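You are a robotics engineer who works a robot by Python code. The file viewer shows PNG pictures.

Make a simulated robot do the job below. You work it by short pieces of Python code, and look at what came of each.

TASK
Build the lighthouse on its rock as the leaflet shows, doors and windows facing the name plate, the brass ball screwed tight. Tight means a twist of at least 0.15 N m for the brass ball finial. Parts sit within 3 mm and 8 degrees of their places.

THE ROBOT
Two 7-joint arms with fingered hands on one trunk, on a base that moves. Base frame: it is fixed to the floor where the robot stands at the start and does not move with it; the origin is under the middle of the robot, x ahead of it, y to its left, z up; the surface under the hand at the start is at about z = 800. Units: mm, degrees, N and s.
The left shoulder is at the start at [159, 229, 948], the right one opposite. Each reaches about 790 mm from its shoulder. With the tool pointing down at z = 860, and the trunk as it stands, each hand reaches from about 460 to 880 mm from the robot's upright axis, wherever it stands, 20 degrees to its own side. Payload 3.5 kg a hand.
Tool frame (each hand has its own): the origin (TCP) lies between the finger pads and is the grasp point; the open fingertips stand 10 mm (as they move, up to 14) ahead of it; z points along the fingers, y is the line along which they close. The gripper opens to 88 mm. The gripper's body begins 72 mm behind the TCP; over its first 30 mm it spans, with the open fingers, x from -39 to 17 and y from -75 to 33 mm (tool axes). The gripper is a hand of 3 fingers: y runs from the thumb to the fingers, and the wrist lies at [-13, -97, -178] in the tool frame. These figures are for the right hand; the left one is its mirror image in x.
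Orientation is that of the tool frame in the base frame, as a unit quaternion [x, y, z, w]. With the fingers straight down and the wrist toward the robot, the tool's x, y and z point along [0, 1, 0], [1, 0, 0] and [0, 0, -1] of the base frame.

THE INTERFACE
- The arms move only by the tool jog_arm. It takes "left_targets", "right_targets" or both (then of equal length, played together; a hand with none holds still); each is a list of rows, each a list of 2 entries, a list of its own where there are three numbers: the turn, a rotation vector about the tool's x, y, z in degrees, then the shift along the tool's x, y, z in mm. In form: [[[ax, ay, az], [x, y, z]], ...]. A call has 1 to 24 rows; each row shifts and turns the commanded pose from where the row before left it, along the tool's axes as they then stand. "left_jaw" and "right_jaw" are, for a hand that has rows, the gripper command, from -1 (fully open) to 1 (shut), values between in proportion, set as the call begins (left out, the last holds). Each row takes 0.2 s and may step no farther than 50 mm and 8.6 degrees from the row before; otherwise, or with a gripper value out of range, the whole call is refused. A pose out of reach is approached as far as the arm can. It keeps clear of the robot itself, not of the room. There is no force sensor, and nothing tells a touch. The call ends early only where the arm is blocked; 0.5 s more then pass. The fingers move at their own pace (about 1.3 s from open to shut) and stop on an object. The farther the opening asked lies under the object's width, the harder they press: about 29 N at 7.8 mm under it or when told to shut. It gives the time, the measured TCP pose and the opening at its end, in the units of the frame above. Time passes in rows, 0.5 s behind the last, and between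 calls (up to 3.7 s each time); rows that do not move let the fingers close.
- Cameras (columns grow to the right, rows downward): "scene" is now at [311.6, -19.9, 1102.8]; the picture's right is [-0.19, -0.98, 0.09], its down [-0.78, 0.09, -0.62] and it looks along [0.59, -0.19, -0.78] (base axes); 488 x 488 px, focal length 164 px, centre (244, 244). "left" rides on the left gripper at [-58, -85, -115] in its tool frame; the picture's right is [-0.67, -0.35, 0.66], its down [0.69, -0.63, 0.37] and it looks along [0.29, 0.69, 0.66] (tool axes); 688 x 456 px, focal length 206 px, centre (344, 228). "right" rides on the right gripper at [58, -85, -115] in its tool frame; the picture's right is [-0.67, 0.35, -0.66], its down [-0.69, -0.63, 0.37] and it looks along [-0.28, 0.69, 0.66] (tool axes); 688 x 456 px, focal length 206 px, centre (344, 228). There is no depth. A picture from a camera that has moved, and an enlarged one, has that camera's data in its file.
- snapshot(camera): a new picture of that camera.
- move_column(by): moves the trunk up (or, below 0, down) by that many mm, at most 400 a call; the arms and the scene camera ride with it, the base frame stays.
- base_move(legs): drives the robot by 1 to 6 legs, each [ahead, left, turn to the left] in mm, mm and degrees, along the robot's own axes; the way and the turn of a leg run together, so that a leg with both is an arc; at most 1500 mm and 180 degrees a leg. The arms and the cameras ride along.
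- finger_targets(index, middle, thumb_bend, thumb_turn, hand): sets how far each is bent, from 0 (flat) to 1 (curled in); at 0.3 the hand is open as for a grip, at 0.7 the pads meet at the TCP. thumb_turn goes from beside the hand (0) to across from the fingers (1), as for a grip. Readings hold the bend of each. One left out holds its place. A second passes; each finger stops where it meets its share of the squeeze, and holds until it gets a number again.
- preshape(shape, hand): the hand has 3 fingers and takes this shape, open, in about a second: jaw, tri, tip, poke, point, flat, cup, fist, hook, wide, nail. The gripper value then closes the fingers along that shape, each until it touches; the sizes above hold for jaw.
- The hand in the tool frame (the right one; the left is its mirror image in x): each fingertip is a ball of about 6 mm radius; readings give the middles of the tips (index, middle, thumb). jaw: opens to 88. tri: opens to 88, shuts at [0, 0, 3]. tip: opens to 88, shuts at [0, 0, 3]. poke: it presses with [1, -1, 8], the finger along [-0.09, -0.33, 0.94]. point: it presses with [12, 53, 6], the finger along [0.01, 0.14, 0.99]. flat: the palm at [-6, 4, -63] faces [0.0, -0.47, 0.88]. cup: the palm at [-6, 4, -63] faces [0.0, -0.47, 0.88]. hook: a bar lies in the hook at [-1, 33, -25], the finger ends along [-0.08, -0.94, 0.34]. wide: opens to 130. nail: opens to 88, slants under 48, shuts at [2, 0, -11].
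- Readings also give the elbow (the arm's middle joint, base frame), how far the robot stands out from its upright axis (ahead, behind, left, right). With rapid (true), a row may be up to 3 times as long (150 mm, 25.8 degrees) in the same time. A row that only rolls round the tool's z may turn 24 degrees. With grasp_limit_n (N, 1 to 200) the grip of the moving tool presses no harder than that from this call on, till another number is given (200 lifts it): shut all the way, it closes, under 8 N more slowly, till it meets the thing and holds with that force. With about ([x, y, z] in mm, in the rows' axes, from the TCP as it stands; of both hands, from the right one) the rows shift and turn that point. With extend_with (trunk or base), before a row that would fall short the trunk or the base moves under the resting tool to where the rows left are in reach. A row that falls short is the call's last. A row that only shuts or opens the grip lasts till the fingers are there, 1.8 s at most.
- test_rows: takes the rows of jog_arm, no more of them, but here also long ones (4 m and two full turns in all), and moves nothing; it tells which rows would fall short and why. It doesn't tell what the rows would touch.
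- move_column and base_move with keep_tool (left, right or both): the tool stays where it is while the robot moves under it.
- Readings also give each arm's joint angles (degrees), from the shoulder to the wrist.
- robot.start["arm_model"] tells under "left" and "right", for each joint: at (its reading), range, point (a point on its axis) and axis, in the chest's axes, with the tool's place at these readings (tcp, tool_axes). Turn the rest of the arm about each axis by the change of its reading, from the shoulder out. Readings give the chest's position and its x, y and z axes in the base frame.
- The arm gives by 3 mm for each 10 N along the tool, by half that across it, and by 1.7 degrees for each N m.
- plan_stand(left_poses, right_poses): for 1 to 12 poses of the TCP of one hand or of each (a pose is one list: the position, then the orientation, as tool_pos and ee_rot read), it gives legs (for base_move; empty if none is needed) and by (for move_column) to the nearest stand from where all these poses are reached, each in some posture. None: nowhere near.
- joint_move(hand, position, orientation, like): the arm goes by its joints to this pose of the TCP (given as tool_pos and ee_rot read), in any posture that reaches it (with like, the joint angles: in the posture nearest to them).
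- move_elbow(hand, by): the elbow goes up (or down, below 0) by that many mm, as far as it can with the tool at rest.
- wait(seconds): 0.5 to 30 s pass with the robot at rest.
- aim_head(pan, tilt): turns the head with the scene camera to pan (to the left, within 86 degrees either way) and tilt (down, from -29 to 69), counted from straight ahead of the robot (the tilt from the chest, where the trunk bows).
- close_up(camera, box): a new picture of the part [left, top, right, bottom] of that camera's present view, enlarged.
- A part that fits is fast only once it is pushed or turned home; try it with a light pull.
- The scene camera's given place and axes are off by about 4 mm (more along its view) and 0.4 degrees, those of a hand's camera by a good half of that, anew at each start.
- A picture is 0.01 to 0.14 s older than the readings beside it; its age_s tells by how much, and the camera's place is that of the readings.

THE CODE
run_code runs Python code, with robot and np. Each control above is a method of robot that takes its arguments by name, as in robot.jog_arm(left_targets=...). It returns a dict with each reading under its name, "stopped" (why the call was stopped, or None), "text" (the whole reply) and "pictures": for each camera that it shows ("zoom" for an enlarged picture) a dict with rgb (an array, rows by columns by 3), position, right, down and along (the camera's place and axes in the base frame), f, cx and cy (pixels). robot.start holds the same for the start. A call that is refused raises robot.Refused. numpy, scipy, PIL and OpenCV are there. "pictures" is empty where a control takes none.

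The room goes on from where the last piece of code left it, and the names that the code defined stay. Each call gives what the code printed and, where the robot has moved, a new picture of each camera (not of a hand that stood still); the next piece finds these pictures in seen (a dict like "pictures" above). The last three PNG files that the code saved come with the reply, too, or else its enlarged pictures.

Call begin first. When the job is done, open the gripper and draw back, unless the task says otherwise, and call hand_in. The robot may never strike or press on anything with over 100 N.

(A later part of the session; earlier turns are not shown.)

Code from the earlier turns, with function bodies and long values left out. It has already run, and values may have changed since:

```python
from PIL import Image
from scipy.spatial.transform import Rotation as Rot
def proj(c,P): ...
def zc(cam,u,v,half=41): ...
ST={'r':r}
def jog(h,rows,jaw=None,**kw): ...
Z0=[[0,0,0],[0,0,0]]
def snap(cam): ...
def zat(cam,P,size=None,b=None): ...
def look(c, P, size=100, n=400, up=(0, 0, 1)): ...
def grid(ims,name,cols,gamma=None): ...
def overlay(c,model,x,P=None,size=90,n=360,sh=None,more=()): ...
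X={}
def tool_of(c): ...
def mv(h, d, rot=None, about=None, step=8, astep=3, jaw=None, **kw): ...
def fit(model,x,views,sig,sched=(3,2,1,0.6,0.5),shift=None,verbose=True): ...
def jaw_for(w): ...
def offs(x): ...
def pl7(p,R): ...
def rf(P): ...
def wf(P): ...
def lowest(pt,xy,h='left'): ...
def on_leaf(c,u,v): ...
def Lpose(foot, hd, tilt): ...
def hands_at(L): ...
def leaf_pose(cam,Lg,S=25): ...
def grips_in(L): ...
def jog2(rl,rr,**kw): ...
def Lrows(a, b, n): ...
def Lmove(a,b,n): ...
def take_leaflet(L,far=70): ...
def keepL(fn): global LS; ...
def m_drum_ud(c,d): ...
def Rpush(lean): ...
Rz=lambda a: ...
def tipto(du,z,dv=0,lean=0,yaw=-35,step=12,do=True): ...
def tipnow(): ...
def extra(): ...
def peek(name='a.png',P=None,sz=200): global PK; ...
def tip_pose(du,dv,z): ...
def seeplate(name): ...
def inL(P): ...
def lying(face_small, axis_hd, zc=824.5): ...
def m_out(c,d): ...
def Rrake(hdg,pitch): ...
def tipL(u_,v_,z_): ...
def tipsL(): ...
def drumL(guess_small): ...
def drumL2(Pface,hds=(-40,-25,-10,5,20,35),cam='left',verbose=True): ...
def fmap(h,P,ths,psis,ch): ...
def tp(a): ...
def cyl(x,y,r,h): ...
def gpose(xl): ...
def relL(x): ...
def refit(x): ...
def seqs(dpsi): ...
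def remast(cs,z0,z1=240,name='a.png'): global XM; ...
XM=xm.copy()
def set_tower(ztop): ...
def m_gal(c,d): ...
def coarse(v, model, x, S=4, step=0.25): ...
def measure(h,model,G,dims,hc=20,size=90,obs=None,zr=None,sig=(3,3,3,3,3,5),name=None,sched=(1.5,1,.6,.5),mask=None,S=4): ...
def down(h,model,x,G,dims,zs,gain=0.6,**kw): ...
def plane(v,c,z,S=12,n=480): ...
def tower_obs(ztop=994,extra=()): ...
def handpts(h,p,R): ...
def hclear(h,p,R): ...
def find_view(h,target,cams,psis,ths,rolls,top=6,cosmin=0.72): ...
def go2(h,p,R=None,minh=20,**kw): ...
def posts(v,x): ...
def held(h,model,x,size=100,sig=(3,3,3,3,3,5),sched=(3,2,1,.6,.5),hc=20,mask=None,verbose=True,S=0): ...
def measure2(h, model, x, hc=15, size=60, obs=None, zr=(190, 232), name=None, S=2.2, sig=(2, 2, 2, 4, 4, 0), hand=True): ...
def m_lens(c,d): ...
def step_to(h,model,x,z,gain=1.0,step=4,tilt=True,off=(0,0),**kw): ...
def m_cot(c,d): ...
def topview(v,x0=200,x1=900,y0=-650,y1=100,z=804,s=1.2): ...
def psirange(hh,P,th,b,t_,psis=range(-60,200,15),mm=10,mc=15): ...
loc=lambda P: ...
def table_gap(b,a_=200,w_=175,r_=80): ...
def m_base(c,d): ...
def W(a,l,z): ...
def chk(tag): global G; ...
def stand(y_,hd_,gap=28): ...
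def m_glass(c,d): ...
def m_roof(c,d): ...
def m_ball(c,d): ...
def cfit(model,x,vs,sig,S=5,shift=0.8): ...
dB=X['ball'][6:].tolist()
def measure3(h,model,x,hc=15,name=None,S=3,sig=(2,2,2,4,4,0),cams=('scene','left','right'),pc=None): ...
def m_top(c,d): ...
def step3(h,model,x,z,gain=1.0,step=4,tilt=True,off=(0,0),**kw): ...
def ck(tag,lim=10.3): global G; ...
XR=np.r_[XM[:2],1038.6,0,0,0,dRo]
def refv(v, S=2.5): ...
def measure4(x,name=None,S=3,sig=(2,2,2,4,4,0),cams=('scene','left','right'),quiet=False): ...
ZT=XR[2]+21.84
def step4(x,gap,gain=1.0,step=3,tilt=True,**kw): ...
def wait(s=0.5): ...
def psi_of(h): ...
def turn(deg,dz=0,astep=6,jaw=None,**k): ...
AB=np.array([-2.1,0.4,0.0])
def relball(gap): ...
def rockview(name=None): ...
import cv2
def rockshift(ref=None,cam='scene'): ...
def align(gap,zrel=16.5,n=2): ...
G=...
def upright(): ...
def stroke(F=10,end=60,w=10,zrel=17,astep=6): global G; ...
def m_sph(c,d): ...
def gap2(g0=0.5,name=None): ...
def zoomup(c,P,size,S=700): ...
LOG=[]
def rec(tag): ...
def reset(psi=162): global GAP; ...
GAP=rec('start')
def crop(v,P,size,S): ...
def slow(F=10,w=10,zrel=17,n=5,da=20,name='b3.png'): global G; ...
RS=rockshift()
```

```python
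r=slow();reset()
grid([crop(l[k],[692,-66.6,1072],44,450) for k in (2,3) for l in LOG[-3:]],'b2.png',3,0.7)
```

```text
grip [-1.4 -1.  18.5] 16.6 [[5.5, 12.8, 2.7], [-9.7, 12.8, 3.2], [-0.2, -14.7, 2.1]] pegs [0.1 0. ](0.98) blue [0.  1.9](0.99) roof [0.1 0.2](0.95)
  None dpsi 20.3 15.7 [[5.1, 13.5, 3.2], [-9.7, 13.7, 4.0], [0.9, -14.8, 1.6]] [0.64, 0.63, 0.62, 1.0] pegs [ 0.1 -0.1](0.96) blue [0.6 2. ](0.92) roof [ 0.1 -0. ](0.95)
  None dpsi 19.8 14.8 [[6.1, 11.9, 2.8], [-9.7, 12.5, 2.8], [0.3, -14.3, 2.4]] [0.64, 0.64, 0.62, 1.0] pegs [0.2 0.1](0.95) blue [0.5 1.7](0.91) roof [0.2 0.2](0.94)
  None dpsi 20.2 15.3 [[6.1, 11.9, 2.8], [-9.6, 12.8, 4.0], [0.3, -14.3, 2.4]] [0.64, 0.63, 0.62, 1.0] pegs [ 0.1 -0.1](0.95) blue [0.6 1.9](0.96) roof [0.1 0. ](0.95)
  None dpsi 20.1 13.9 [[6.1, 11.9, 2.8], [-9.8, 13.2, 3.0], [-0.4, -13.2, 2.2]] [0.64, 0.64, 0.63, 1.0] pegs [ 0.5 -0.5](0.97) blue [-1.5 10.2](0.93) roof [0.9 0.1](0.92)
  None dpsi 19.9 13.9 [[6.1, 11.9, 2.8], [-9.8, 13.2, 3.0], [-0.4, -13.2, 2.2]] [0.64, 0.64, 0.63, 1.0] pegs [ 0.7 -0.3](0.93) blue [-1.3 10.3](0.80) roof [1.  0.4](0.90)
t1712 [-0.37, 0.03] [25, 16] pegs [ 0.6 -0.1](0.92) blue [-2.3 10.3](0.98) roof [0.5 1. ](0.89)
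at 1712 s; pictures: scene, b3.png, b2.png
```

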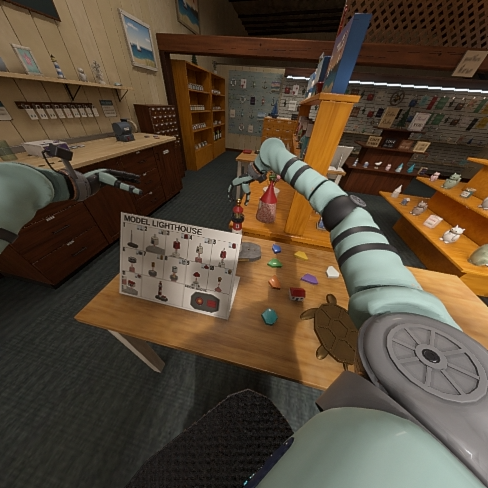

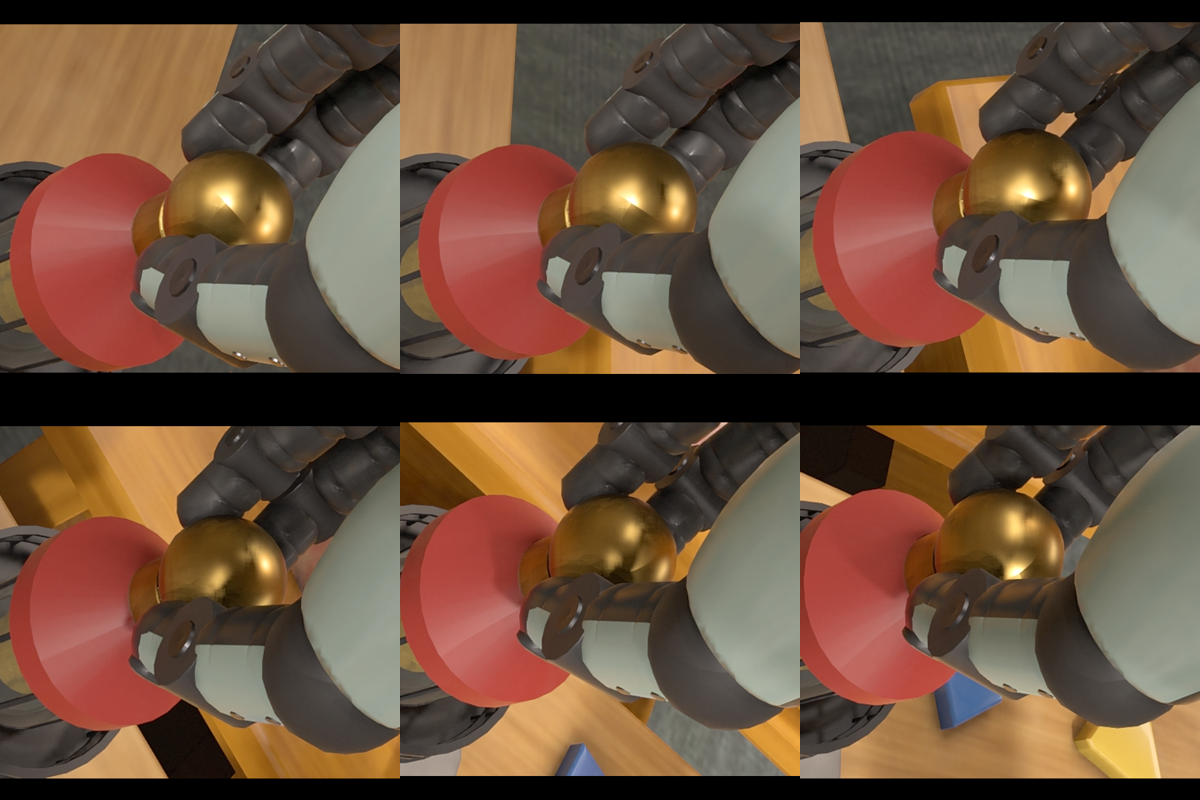

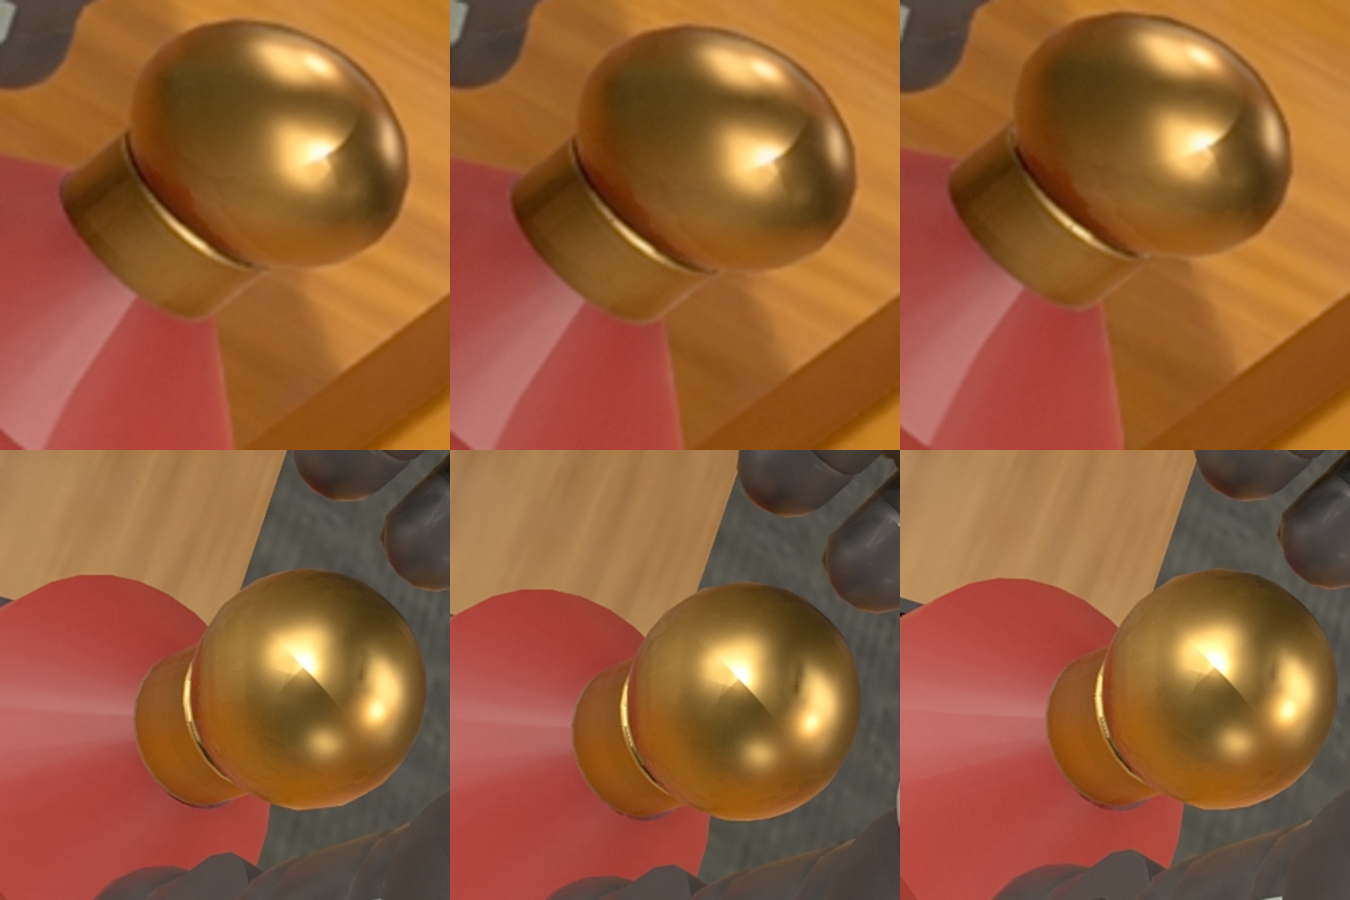

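```python
def gap2(g0=0.0,name=None):
    vs=[];ns=[]
    for c in ('scene','left','right'):
        v0=zat(c,[XM[0],XM[1],1064],75);v,n=refv(v0);vs.append(v);ns.append(n)
    xb=np.r_[XM[0]-0.4,XM[1]-0.1,ZT+g0,0,0,0,dB]
    xb=fit(m_sph,xb,vs[:2],[1,1,2,0,0,0]+[0]*4,(1.5,1,.6,.4,.3),verbose=False);inl=ST['inl']
    if name: grid([overlay(v,m_sph,xb,[XM[0],XM[1],1064],70,450,more=[(m_roof,XR)]) for v in vs],name,3,0.8)
    return np.round(xb[:2]-XM[:2],2),round(xb[2]-ZT,2),inl,ns
with np.printoptions(precision=2):
    for i in range(2): print(gap2(-0.2,'b1.png'))
```

```text
(array([ 0.01, -0.  ]), np.float64(-0.36), [26, 39], [76, 97, 20])
(array([ 0.03, -0.02]), np.float64(-0.37), [26, 39], [77, 96, 18])
at 1712 s; pictures: b1.png
```

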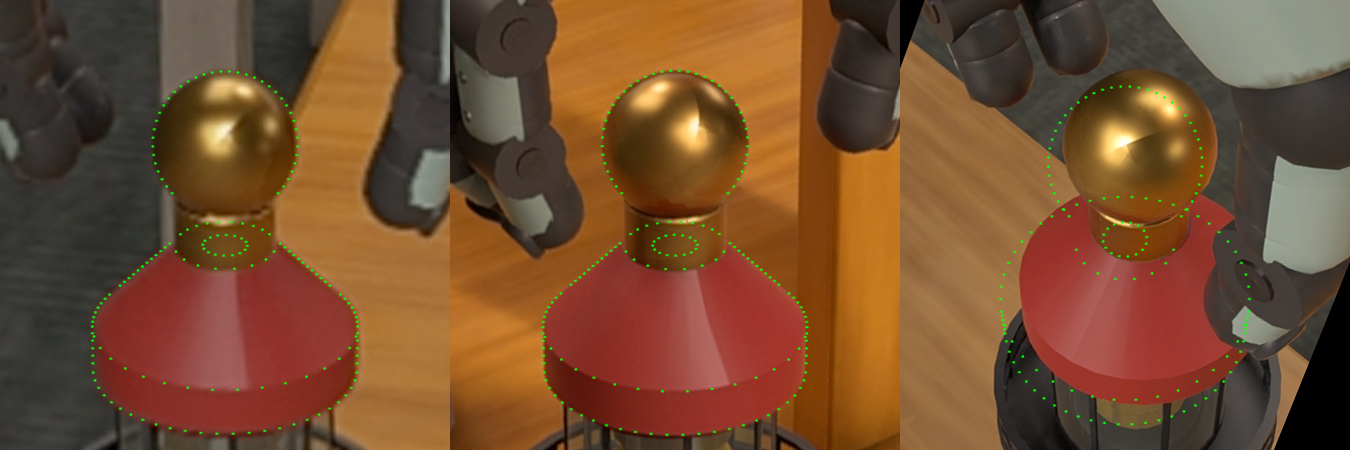

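```python
print(X['gal_seated'],X['roof_seated'])
XG=X['gal_seated'].copy()
def gap3(g0=-0.3,name=None):
    vs=[];ns=[]
    for c in ('scene','left'):
        v0=zat(c,[XM[0],XM[1],1045],120);v,n=refv(v0);vs.append(v);ns.append(n)
    xb=np.r_[XM[0],XM[1],ZT+g0,0,0,0,dB]
    xb=fit(m_sph,xb,vs,[1,1,2,0,0,0]+[0]*4,(1.5,1,.6,.4,.3),verbose=False);inl=ST['inl']
    xg=fit(m_gal,XG,vs,[1,1,1]+[0]*(len(XG)-3),(1.5,1,.6,.4,.3),verbose=False)
    if name: grid([overlay(v,m_sph,xb,[XM[0],XM[1],1045],110,600,more=[(m_roof,XR),(m_gal,xg)]) for v in vs],name,2,0.8)
    return 'ball-roof %s  gal-roof %s  ball-gal z %.2f inl %s %s %s'%(np.round(xb[:3]-[XM[0],XM[1],ZT],2).tolist(),np.round(xg[:3]-[XM[0],XM[1],995],2).tolist(),xb[2]-xg[2],inl,ST['inl'],ns)
def rec(tag):
    print(tag,gap2(-0.3)[:2],gap3(-0.3,'b1.png'),rockshift(RS));LOG.append((tag,None,zat('left',[692,-66.6,1075],30),zat('right',[692,-66.6,1075],30)));return -0.3
RS=rockshift();rec('now')
r=slow();reset()
```

```text
[694.  -64.6 995.   -0.2  -0.    0.   27.8  19.4  25.9  13.2  11.4   3.5] [ 692.2  -66.5 1039.2    0.2    0.3  185.    20.9    7.8    7.9   21.8    3.5]
now (array([ 0., -0.]), np.float64(-0.35)) ball-roof [0.02, -0.0, -0.34]  gal-roof [2.06, 0.47, -1.57]  ball-gal z 66.66 inl [26, 38] [39, 46] [77, 100] pegs [ 0. -0.](1.00) blue [-0.  0.](1.00) roof [ 0. -0.](1.00)
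 grip [ 0.1 -2.8 14.9] 18.9 [[4.7, 14.5, 3.1], [-10.3, 15.0, 2.6], [0.2, -15.8, 2.5]] pegs [0.6 0. ](0.92) blue [-1.1  5.9](0.99) roof [0.4 0.6](0.96)
  None dpsi 20.0 19.3 [[4.6, 13.1, 3.2], [-9.5, 14.8, 2.5], [-1.1, -15.3, 2.6]] [0.64, 0.62, 0.61, 1.0] pegs [ 0.7 -0.1](0.96) blue [-0.9  6. ](0.93) roof [0.7 0.6](0.94)
  None dpsi 19.8 18.7 [[5.0, 14.3, 3.0], [-9.5, 14.8, 2.5], [0.3, -14.7, 2.6]] [0.63, 0.61, 0.61, 1.0] pegs [0.6 0. ](0.99) blue [-0.6  5.9](0.92) roof [0.6 0.6](0.97)
  None dpsi 20.1 18.7 [[5.9, 12.6, 3.6], [-9.5, 14.8, 2.5], [0.1, -14.4, 1.5]] [0.65, 0.62, 0.61, 1.0] pegs [ 0.7 -0. ](0.98) blue [-0.7  6. ](0.97) roof [0.8 0.7](0.95)
  None dpsi 20.2 19.5 [[5.9, 12.6, 3.6], [-9.5, 14.7, 2.6], [0.1, -14.4, 1.5]] [0.65, 0.63, 0.61, 1.0] pegs [ 0.3 -0.1](0.98) blue [0.8 0.1](0.93) roof [0.6 0.1](0.94)
  None dpsi 20.0 19.3 [[4.9, 12.4, 3.0], [-10.2, 14.1, 1.7], [-0.2, -13.6, 0.9]] [0.66, 0.63, 0.61, 1.0] pegs [0.5 0. ](0.93) blue [0.6 0.5](0.78) roof [0.9 0.2](0.93)
t1727 (array([0.1, 0.2]), np.float64(-0.36)) ball-roof [0.06, 0.2, -0.37]  gal-roof [2.04, 0.57, -1.4]  ball-gal z 66.47 inl [26, 38] [42, 43] [82, 99] pegs [0.3 0.1](0.94) blue [-0.1  0.3](0.99) roof [0.4 0.3](0.91)
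at 1727 s; pictures: scene, b3.png, b1.png
```

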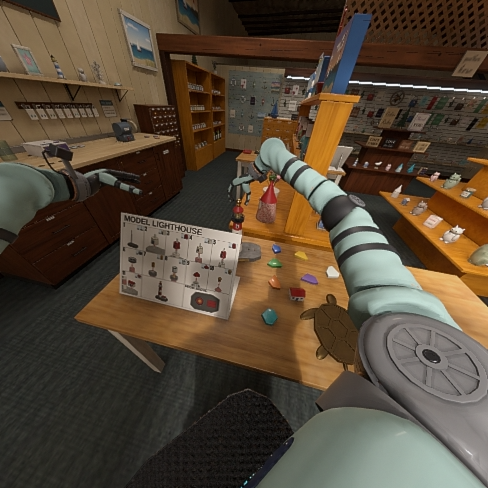

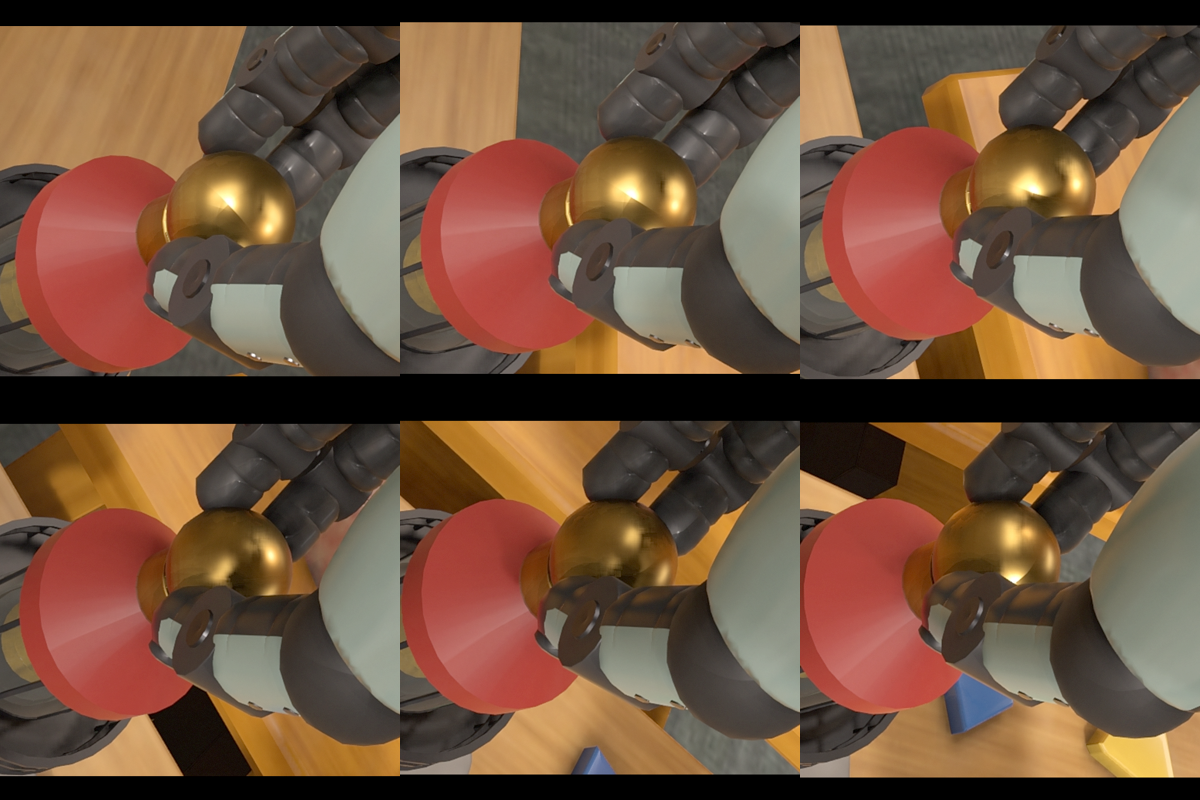

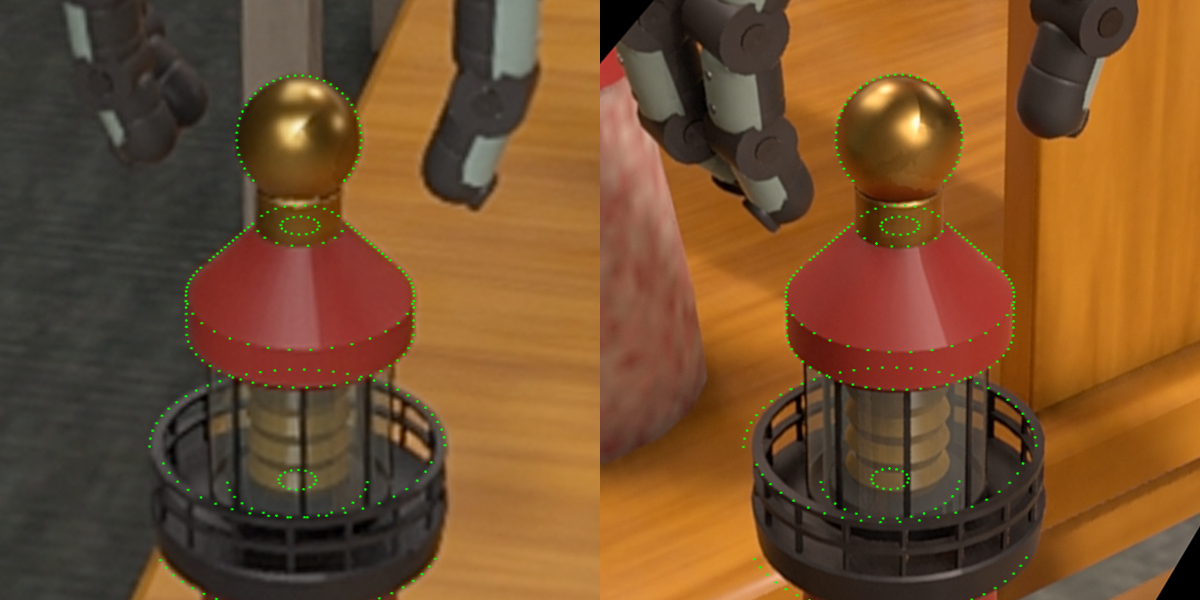

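```python
XG[:2]=XM[:2];XG[2]=994.5;XG[3:5]=0
for i in range(3): print(gap3(-0.3,'b1.png'))
```

```text
ball-roof [0.06, 0.21, -0.36]  gal-roof [0.02, 0.14, 0.12]  ball-gal z 64.96 inl [25, 38] [34, 63] [79, 98]
ball-roof [0.07, 0.2, -0.36]  gal-roof [0.04, 0.17, 0.18]  ball-gal z 64.90 inl [26, 38] [35, 62] [82, 97]
ball-roof [0.08, 0.2, -0.37]  gal-roof [0.07, 0.11, 0.12]  ball-gal z 64.95 inl [26, 38] [36, 63] [80, 97]
at 1727 s; pictures: b1.png
```

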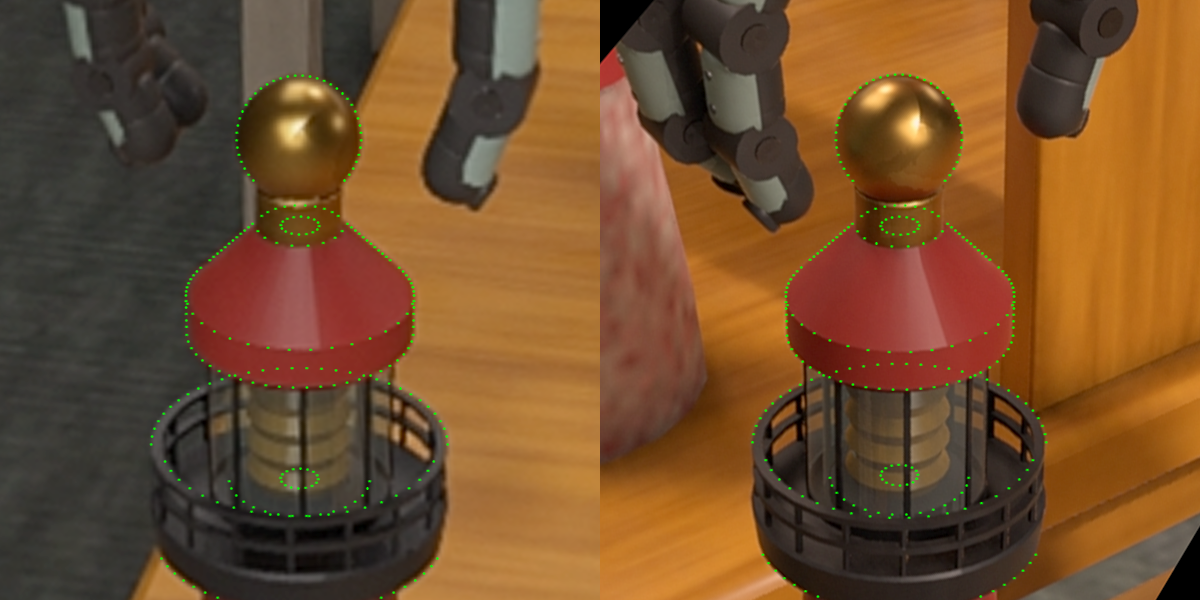

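```python
def slow(F=10,w=10,zrel=17,n=5,da=20,name='b3.png',lim=2):
    global G
    b=align(GAP,zrel)
    r=jog('right',[Z0]*6,jaw_for(w),grasp_limit_n=F);print(' grip',b,r['right_gripper_width'],r['right_fingertips'],rockshift(RS))
    pic=lambda:look(zat('left',[692,-66.6,1050],110),[692,-66.6,1050],100,420)['rgb']
    ims=[pic()]
    for i in range(n):
        p0=psi_of('right');r=turn(da,-0.02,astep=5);s=rockshift(RS);print(' ',r['stopped'],'dpsi %.1f'%(p0-psi_of('right')),r['right_gripper_width'],r['right_fingertips'],s)
        ims.append(pic())
        if r['stopped'] or np.abs(np.array(s.split('[')[1].split(']')[0].split(),float)).max()>lim: break
    grid(ims,name,3,0.7);return r
RS=rockshift();r=slow(15);reset()
```

```text
grip [-0.3 -2.  16.9] 16.4 [[5.1, 13.3, 4.1], [-10.3, 14.5, 3.0], [-0.3, -14.8, 2.1]] pegs [-0.   0.1](0.95) blue [ 0.4 -0.1](0.99) roof [0.1 0.1](0.94)
  None dpsi 20.1 16.7 [[6.4, 12.8, 3.1], [-10.3, 14.5, 3.0], [-1.1, -15.2, 1.7]] pegs [-0.7 -0.2](0.94) blue [ 2.  -4.6](0.91) roof [-0.4 -0.8](0.96)
  None dpsi 20.1 17.0 [[5.7, 12.6, 2.9], [-9.4, 14.1, 3.0], [-1.2, -13.3, 2.5]] pegs [-0.6 -0.3](0.93) blue [ 1.9 -4.6](0.91) roof [-0.3 -1.2](0.92)
  None dpsi 20.0 17.6 [[5.7, 12.6, 2.9], [-9.4, 14.1, 3.0], [0.8, -13.9, 0.6]] pegs [-0.6 -0.2](0.91) blue [ 2.1 -4.7](0.97) roof [-0.3 -1.3](0.89)
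  None dpsi 19.9 17.6 [[5.7, 12.6, 2.9], [-9.4, 14.1, 3.0], [0.8, -13.9, 0.6]] pegs [-0.2 -0.2](0.94) blue [ 2.3 -4.9](0.94) roof [ 0.1 -1.5](0.90)
  None dpsi 20.4 14.6 [[5.6, 6.3, 1.0], [-8.6, 11.9, 2.9], [4.7, -10.6, 0.4]] pegs [-0.2 -0.6](0.93) blue [ 2.  -4.9](0.82) roof [ 1.4 -0.7](0.86)
t1741 (array([-0.3,  0.2]), np.float64(-0.31)) ball-roof [0.54, 0.23, -0.78]  gal-roof [0.9, 0.46, -0.66]  ball-gal z 65.31 inl [27, 5] [37, 38] [81, 29] pegs [-0.3 -0.1](0.93) blue [-0.2  1. ](0.99) roof [-0.4 -0.1](0.91)
at 1741 s; pictures: scene, b3.png, b1.png
```

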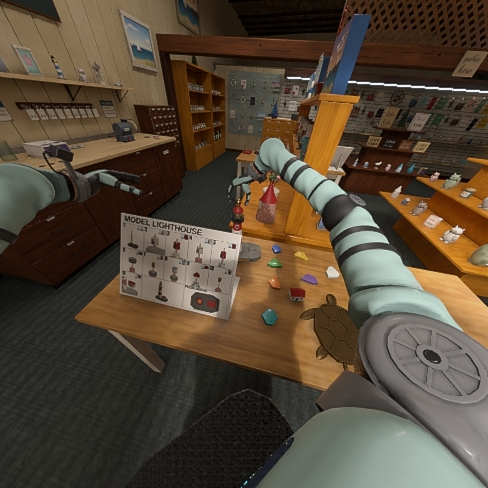

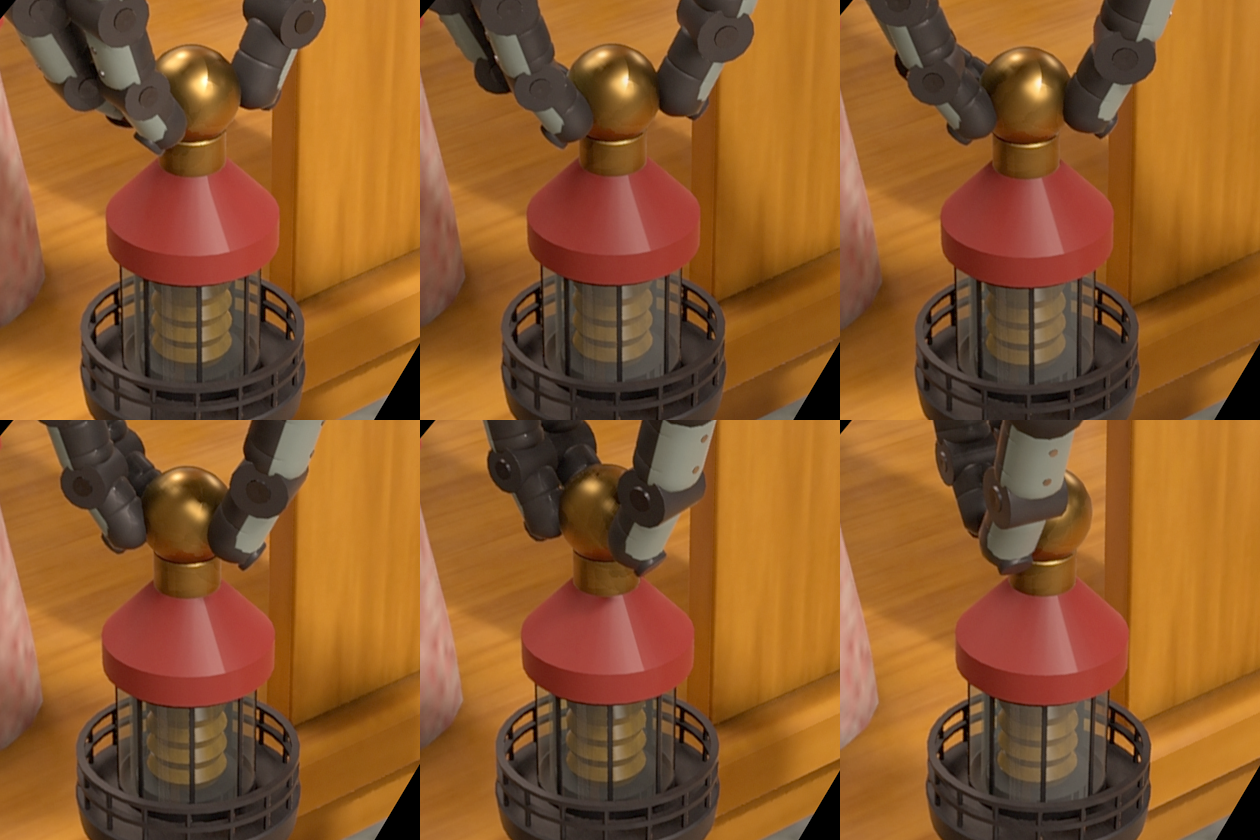

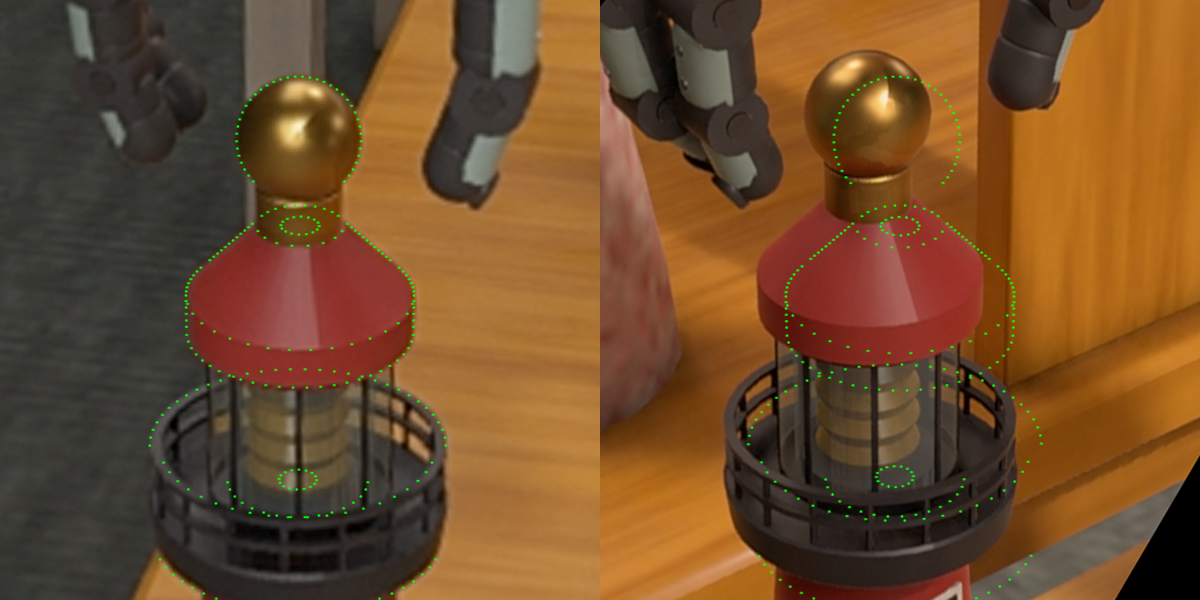

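```python
_refv=refv
def refv(v,S=7): return _refv(v,S)
for i in range(3): print(gap3(-0.3,'b1.png'))
print(ST['r']['right_fingertips'],ST['r']['right_bend'],relball(-0.3)[0])
```

```text
ball-roof [0.37, 0.22, -0.37]  gal-roof [0.08, 0.25, 0.27]  ball-gal z 64.81 inl [24, 38] [39, 60] [80, 95]
ball-roof [0.38, 0.21, -0.37]  gal-roof [0.1, 0.24, 0.29]  ball-gal z 64.78 inl [24, 38] [39, 61] [84, 95]
ball-roof [0.39, 0.19, -0.38]  gal-roof [0.08, 0.26, 0.29]  ball-gal z 64.77 inl [24, 38] [39, 62] [82, 92]
[[4.5, 28.7, 3.8], [-8.4, 28.4, 3.2], [-0.3, -30.0, 2.6]] [0.49, 0.5, 0.5, 1.0] [ 0.4 -1.8 17. ]
at 1741 s; pictures: b1.png
```

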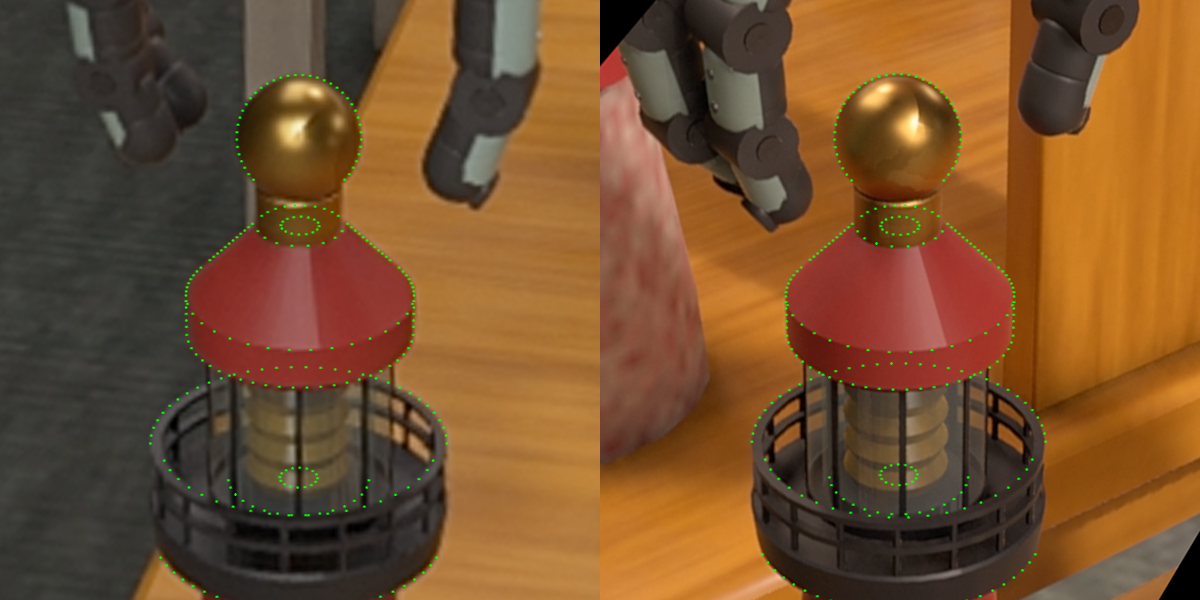

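```python
def rot_between(a,b,verbose=False):
    # rotation of the right tool from picture a to picture b (tool axes, degrees), from far features
    ga,gb=[cv2.cvtColor(v['rgb'],cv2.COLOR_RGB2GRAY) for v in (a,b)]
    H,Wd=ga.shape;uu,vv=np.meshgrid(np.arange(Wd)+.5,np.arange(H)+.5)
    D=((uu-a['cx'])[...,None]*a['right']+(vv-a['cy'])[...,None]*a['down'])/a['f']+a['along'];D/=np.linalg.norm(D,axis=2)[...,None]
    az=np.degrees(np.arctan2(D[...,1],D[...,0]))
    m=((D[...,2]>-0.45)&(az>-5)&(az<120)).astype(np.uint8);m[170:,340:]=0;m[:8]=0;m[:,-8:]=0
    p=cv2.goodFeaturesToTrack(ga,300,0.02,5,mask=m)
    nb=lambda g:cv2.normalize((g.astype(np.float32)-cv2.GaussianBlur(g.astype(np.float32),(0,0),8)).clip(-60,60),None,0,255,cv2.NORM_MINMAX).astype(np.uint8)
    q,s,e=cv2.calcOpticalFlowPyrLK(nb(ga),nb(gb),p,None,winSize=(17,17),maxLevel=2);k=s[:,0]>0;p=p[k,0]+.5;q=q[k,0]+.5
    ray=lambda u:(lambda d:d/np.linalg.norm(d,axis=1)[:,None])(np.c_[(u[:,0]-a['cx'])/a['f'],(u[:,1]-a['cy'])/a['f'],np.ones(len(u))])
    A,B=ray(p),ray(q);w=np.ones(len(A))
    for it in range(6):
        Rr=Rot.align_vectors(A,B,w)[0];e=np.degrees(np.linalg.norm(Rr.apply(B)-A,axis=1));w=1/(1+(e/0.04)**2)**2
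    C=np.array([a['right'],a['down'],a['along']]).T;Rt=tool_of(a)[1]
    return Rt.T@C@np.degrees(Rr.as_rotvec()),int((e<0.06).sum())
def rawturn(deg):
    return jog('right',[[[0,0,deg],[0,0,0]]],about=AB.tolist())
r=turn(12);print(align(-0.3,19.5,3));rawturn(-4);rawturn(4);wait()
FREE=[snap('right')]
for i in range(4): rawturn(4);wait();FREE.append(snap('right'))
for rep in range(2):
    jog('right',[[[0,0,-5],[0,0,0]]]*4,about=AB.tolist());rawturn(4);wait()
    with np.printoptions(precision=3):
        print('again',rot_between(FREE[0],snap('right')))
        for i in range(4): rawturn(4);wait();print(i,rot_between(FREE[i+1],snap('right')),ST['r']['right_tool_pos'])
jog('right',[[[0,0,-5],[0,0,0]]]*4,about=AB.tolist());rawturn(4);wait();print(psi_of('right'),relball(-0.3)[0]);Image.fromarray(FREE[0]['rgb']).save('b2.png')
```

```text
[-0.4 -2.2 18.9]
again (array([-0.075,  0.075,  0.117]), 208)
0 (array([-0.054,  0.069,  0.104]), 198) [696.9, -66.1, 1082.1]
1 (array([0.01 , 0.166, 0.005]), 230) [696.7, -66.5, 1082.0]
2 (array([-0.016,  0.173,  0.003]), 228) [696.9, -65.8, 1082.5]
3 (array([-0.361, -0.172, -0.017]), 202) [697.5, -64.6, 1082.6]
again (array([-0.235,  0.153,  0.106]), 216)
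0 (array([-0.247,  0.141,  0.121]), 202) [697.9, -65.3, 1083.4]
1 (array([-0.211,  0.17 ,  0.035]), 226) [698.3, -66.2, 1083.3]
2 (array([-0.139,  0.233,  0.101]), 231) [697.9, -66.0, 1082.4]
3 (array([-0.313,  0.022,  0.133]), 207) [699.1, -66.1, 1084.5]
150.09247305615875 [ 0.1 -2.2 17.7]
at 1764 s; pictures: scene, right, b2.png
```

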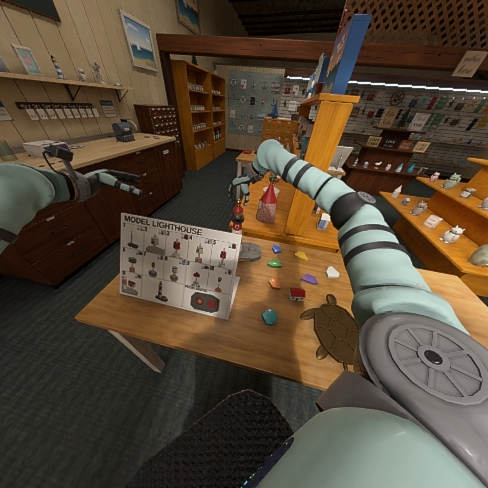

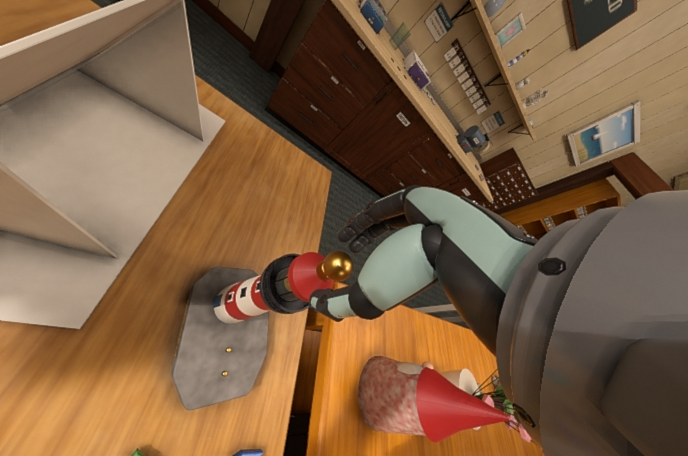

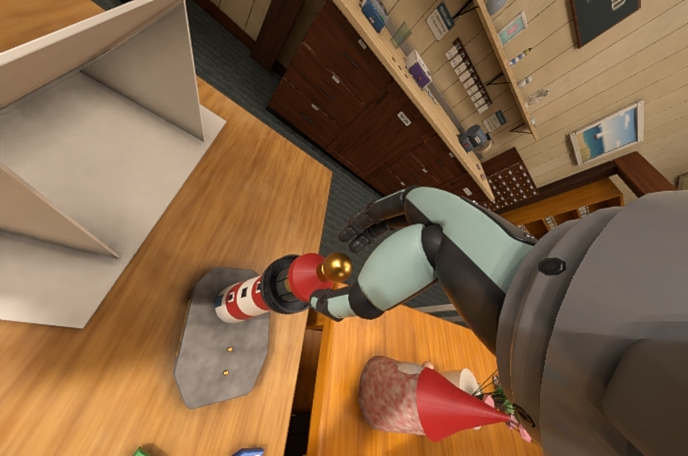

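```python
def gauge(F=22,w=12,n=4,name='b3.png'):
    RS=rockshift();ims=[]
    pic=lambda:ims.append(np.vstack([look(zat('left',[692,-66.6,1060],90),[692,-66.6,1060],80,280)['rgb'],look(zat('right',[692,-66.6,1075],70),[692,-66.6,1075],60,280)['rgb']]))
    def rep(tag,i):
        r=ST['r'];s=rockshift(RS)
        with np.printoptions(precision=2): print(tag,rot_between(FREE[i],snap('right'))[0],r['right_gripper_width'],r['right_fingertips'],s)
        pic();return np.abs(np.array(s.split('[')[1].split(']')[0].split(),float)).max(),np.array(r['right_fingertips'])
    rep('open',0);ims.pop()
    jog('right',[Z0]*6,jaw_for(w),grasp_limit_n=F);wait();s,f0=rep('grip',0)
    for i in range(n):
        rawturn(4);wait();s,f=rep('%d deg'%(4*i+4),i+1)
        if s>2.5 or np.abs(f-f0)[:,:2].max()>3.5: break
    jog('right',[Z0]*2,jaw_for(40));wait();rep('released',i+1);ims.pop()
    grid(ims,name,5,0.7);return i+1
jog('right',[[[0,0,0],[0.7,-0.3,-1.5]]]);wait();print(relball(-0.3)[0])
k=gauge()
```

```text
[-1.4 -1.6 20.7]
open [-0.33 -0.1  -0.02] 45.0 [[4.5, 28.7, 3.8], [-8.4, 28.4, 3.2], [-0.3, -30.0, 2.6]] pegs [ 0. -0.](1.00) blue [-0.  0.](1.00) roof [-0. -0.](1.00)
grip [-0.54 -0.08 -0.12] 12.4 [[6.2, 9.4, 3.0], [-9.8, 12.9, 4.3], [1.1, -12.1, 2.4]] pegs [ 0.4 -0. ](0.96) blue [0.3 0.2](0.98) roof [0.6 0. ](0.97)
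4 deg [-0.21  0.1  -0.08] 12.8 [[4.5, 8.3, 2.8], [-8.7, 13.6, 4.6], [0.4, -11.2, 2.4]] pegs [ 0.3 -0.1](0.92) blue [0.4 0.8](0.98) roof [0.4 0. ](0.99)
8 deg [-0.41  0.15  0.05] 12.9 [[4.5, 8.3, 2.8], [-8.7, 14.4, 1.8], [-1.6, -12.0, 0.5]] pegs [ 0.2 -0.3](0.94) blue [0.6 1. ](0.98) roof [ 0.3 -0.2](0.98)
12 deg [-0.37  0.04 -0.11] 13.4 [[4.5, 8.3, 2.8], [-9.1, 14.0, 4.4], [-0.9, -11.6, 2.3]] pegs [ 0.3 -0.1](0.93) blue [0.4 0.8](0.98) roof [0.4 0. ](0.99)
16 deg [-0.55  0.04 -0.04] 12.7 [[4.8, 8.4, 2.9], [-9.0, 12.2, 3.3], [0.0, -11.3, 1.7]] pegs [ 0.2 -0.1](0.91) blue [0.3 0.7](0.98) roof [0.4 0.1](0.98)
released [-0.38  0.05  0.17] 39.2 [[5.0, 26.3, 3.3], [-8.5, 25.7, 3.4], [0.5, -26.8, 3.1]] pegs [-0.  -0.1](0.94) blue [0.1 0.6](0.97) roof [-0.1  0.1](0.99)
at 1775 s; pictures: scene, right, b3.png
```

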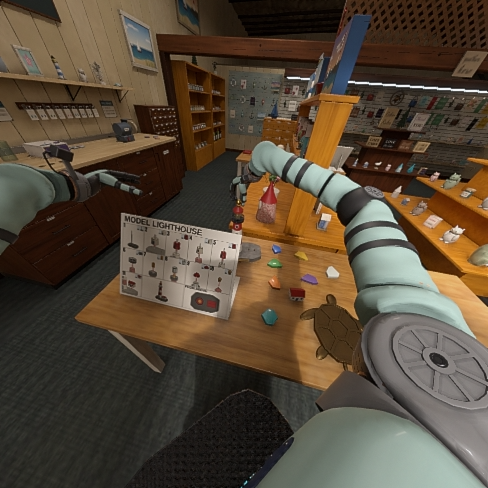

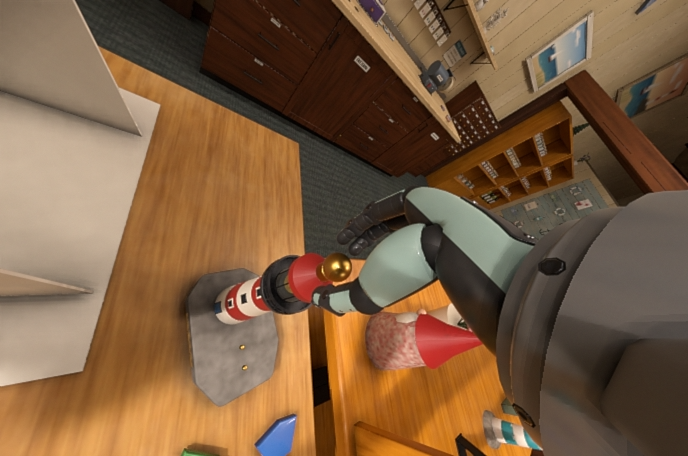

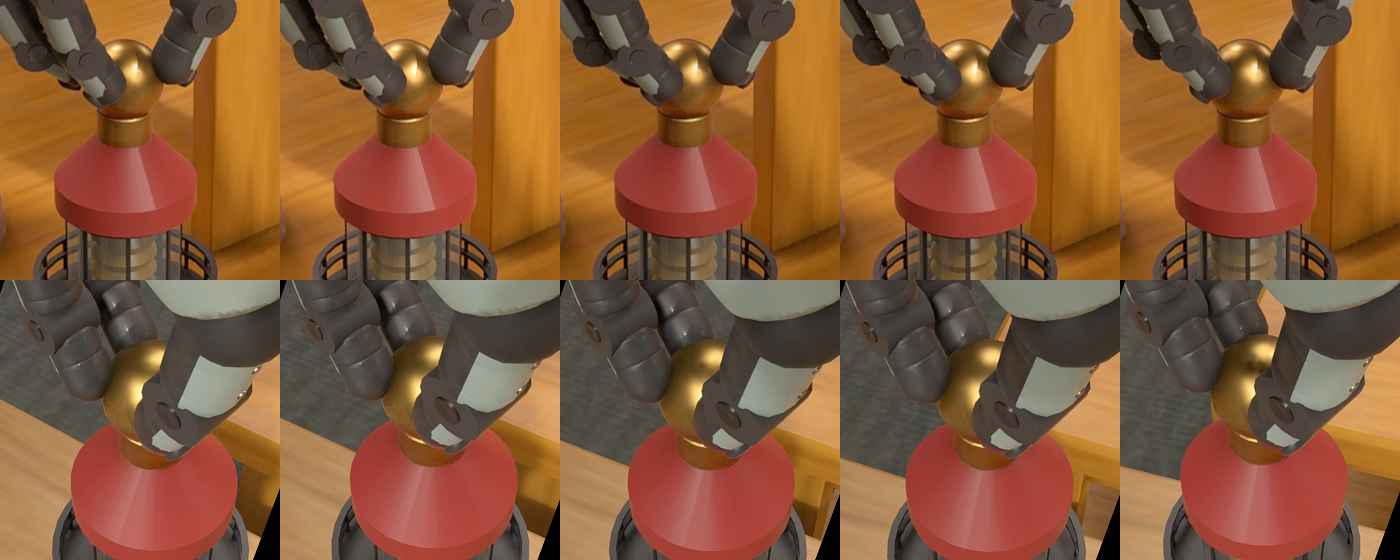

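```python
print(gap3(-0.3))
r=jog('right',[Z0]*2,jaw_for(34));r=turn(psi_of('right')-128);wait()
def align(gap,zrel=16.5,n=3,bx=-0.8,by=-1.8):
    for i in range(n):
        b=relball(gap)[0];e=b-np.array([bx,by,zrel])
        if np.abs(e).max()<0.7: break
        jog('right',[[[0,0,0],e.tolist()]]);wait()
    return relball(gap)[0]
print(align(-0.3,15.5,3,0.3))
b=snap('right');UB=proj(b,[692,-66.6,1078]);print(UB)
def rpic(): return zc('right',UB[0]+4,UB[1],38)
ims=[];RS=rockshift();RP=[]
def both(tag):
    v=rpic();RP.append(v);r=ST['r'];print(tag,r['right_gripper_width'],r['right_fingertips'],rockshift(RS))
    ims.append(np.vstack([look(zat('left',[692,-66.6,1070],70),[692,-66.6,1075],60,340)['rgb'],cv2.resize(v['rgb'][:,116:572],(340,340))]))
both('open')
for F,w in ((8,10),(16,9),(26,7)):
    jog('right',[Z0]*5,jaw_for(w),grasp_limit_n=F);wait();both('%d N'%F)
    if ST['r']['right_gripper_width']<12: break
grid(ims,'b3.png',4,0.7)
```

```text
ball-roof [0.41, 0.1, -0.47]  gal-roof [0.14, 0.22, 0.18]  ball-gal z 64.79 inl [16, 38] [33, 56] [82, 89]
[ 0.9 -2.  15.6]
[333.7 265.3]
open 33.9 [[4.9, 22.3, 2.4], [-8.8, 22.5, 2.6], [-0.5, -22.8, 2.5]] pegs [ 0. -0.](1.00) blue [-0.  0.](1.00) roof [-0. -0.](1.00)
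8 N 17.0 [[4.9, 13.9, 2.0], [-8.4, 15.6, 2.2], [0.1, -14.0, 1.9]] pegs [0. 0.](0.96) blue [ 0.3 -0. ](0.99) roof [ 0. -0.](0.95)
16 N 15.2 [[5.0, 12.8, 3.2], [-8.3, 13.8, 2.2], [-0.3, -12.5, 1.9]] pegs [-0.   0.1](0.95) blue [ 0.3 -0.1](0.99) roof [ 0. -0.](0.93)
26 N 10.7 [[4.5, 4.3, 1.7], [-11.2, 16.8, 4.0], [0.7, -7.2, 0.8]] pegs [-1.8 -1.8](0.88) blue [1.1 0. ](0.99) roof [-0.8 -4.1](0.88)
at 1786 s; pictures: scene, right, b3.png
```

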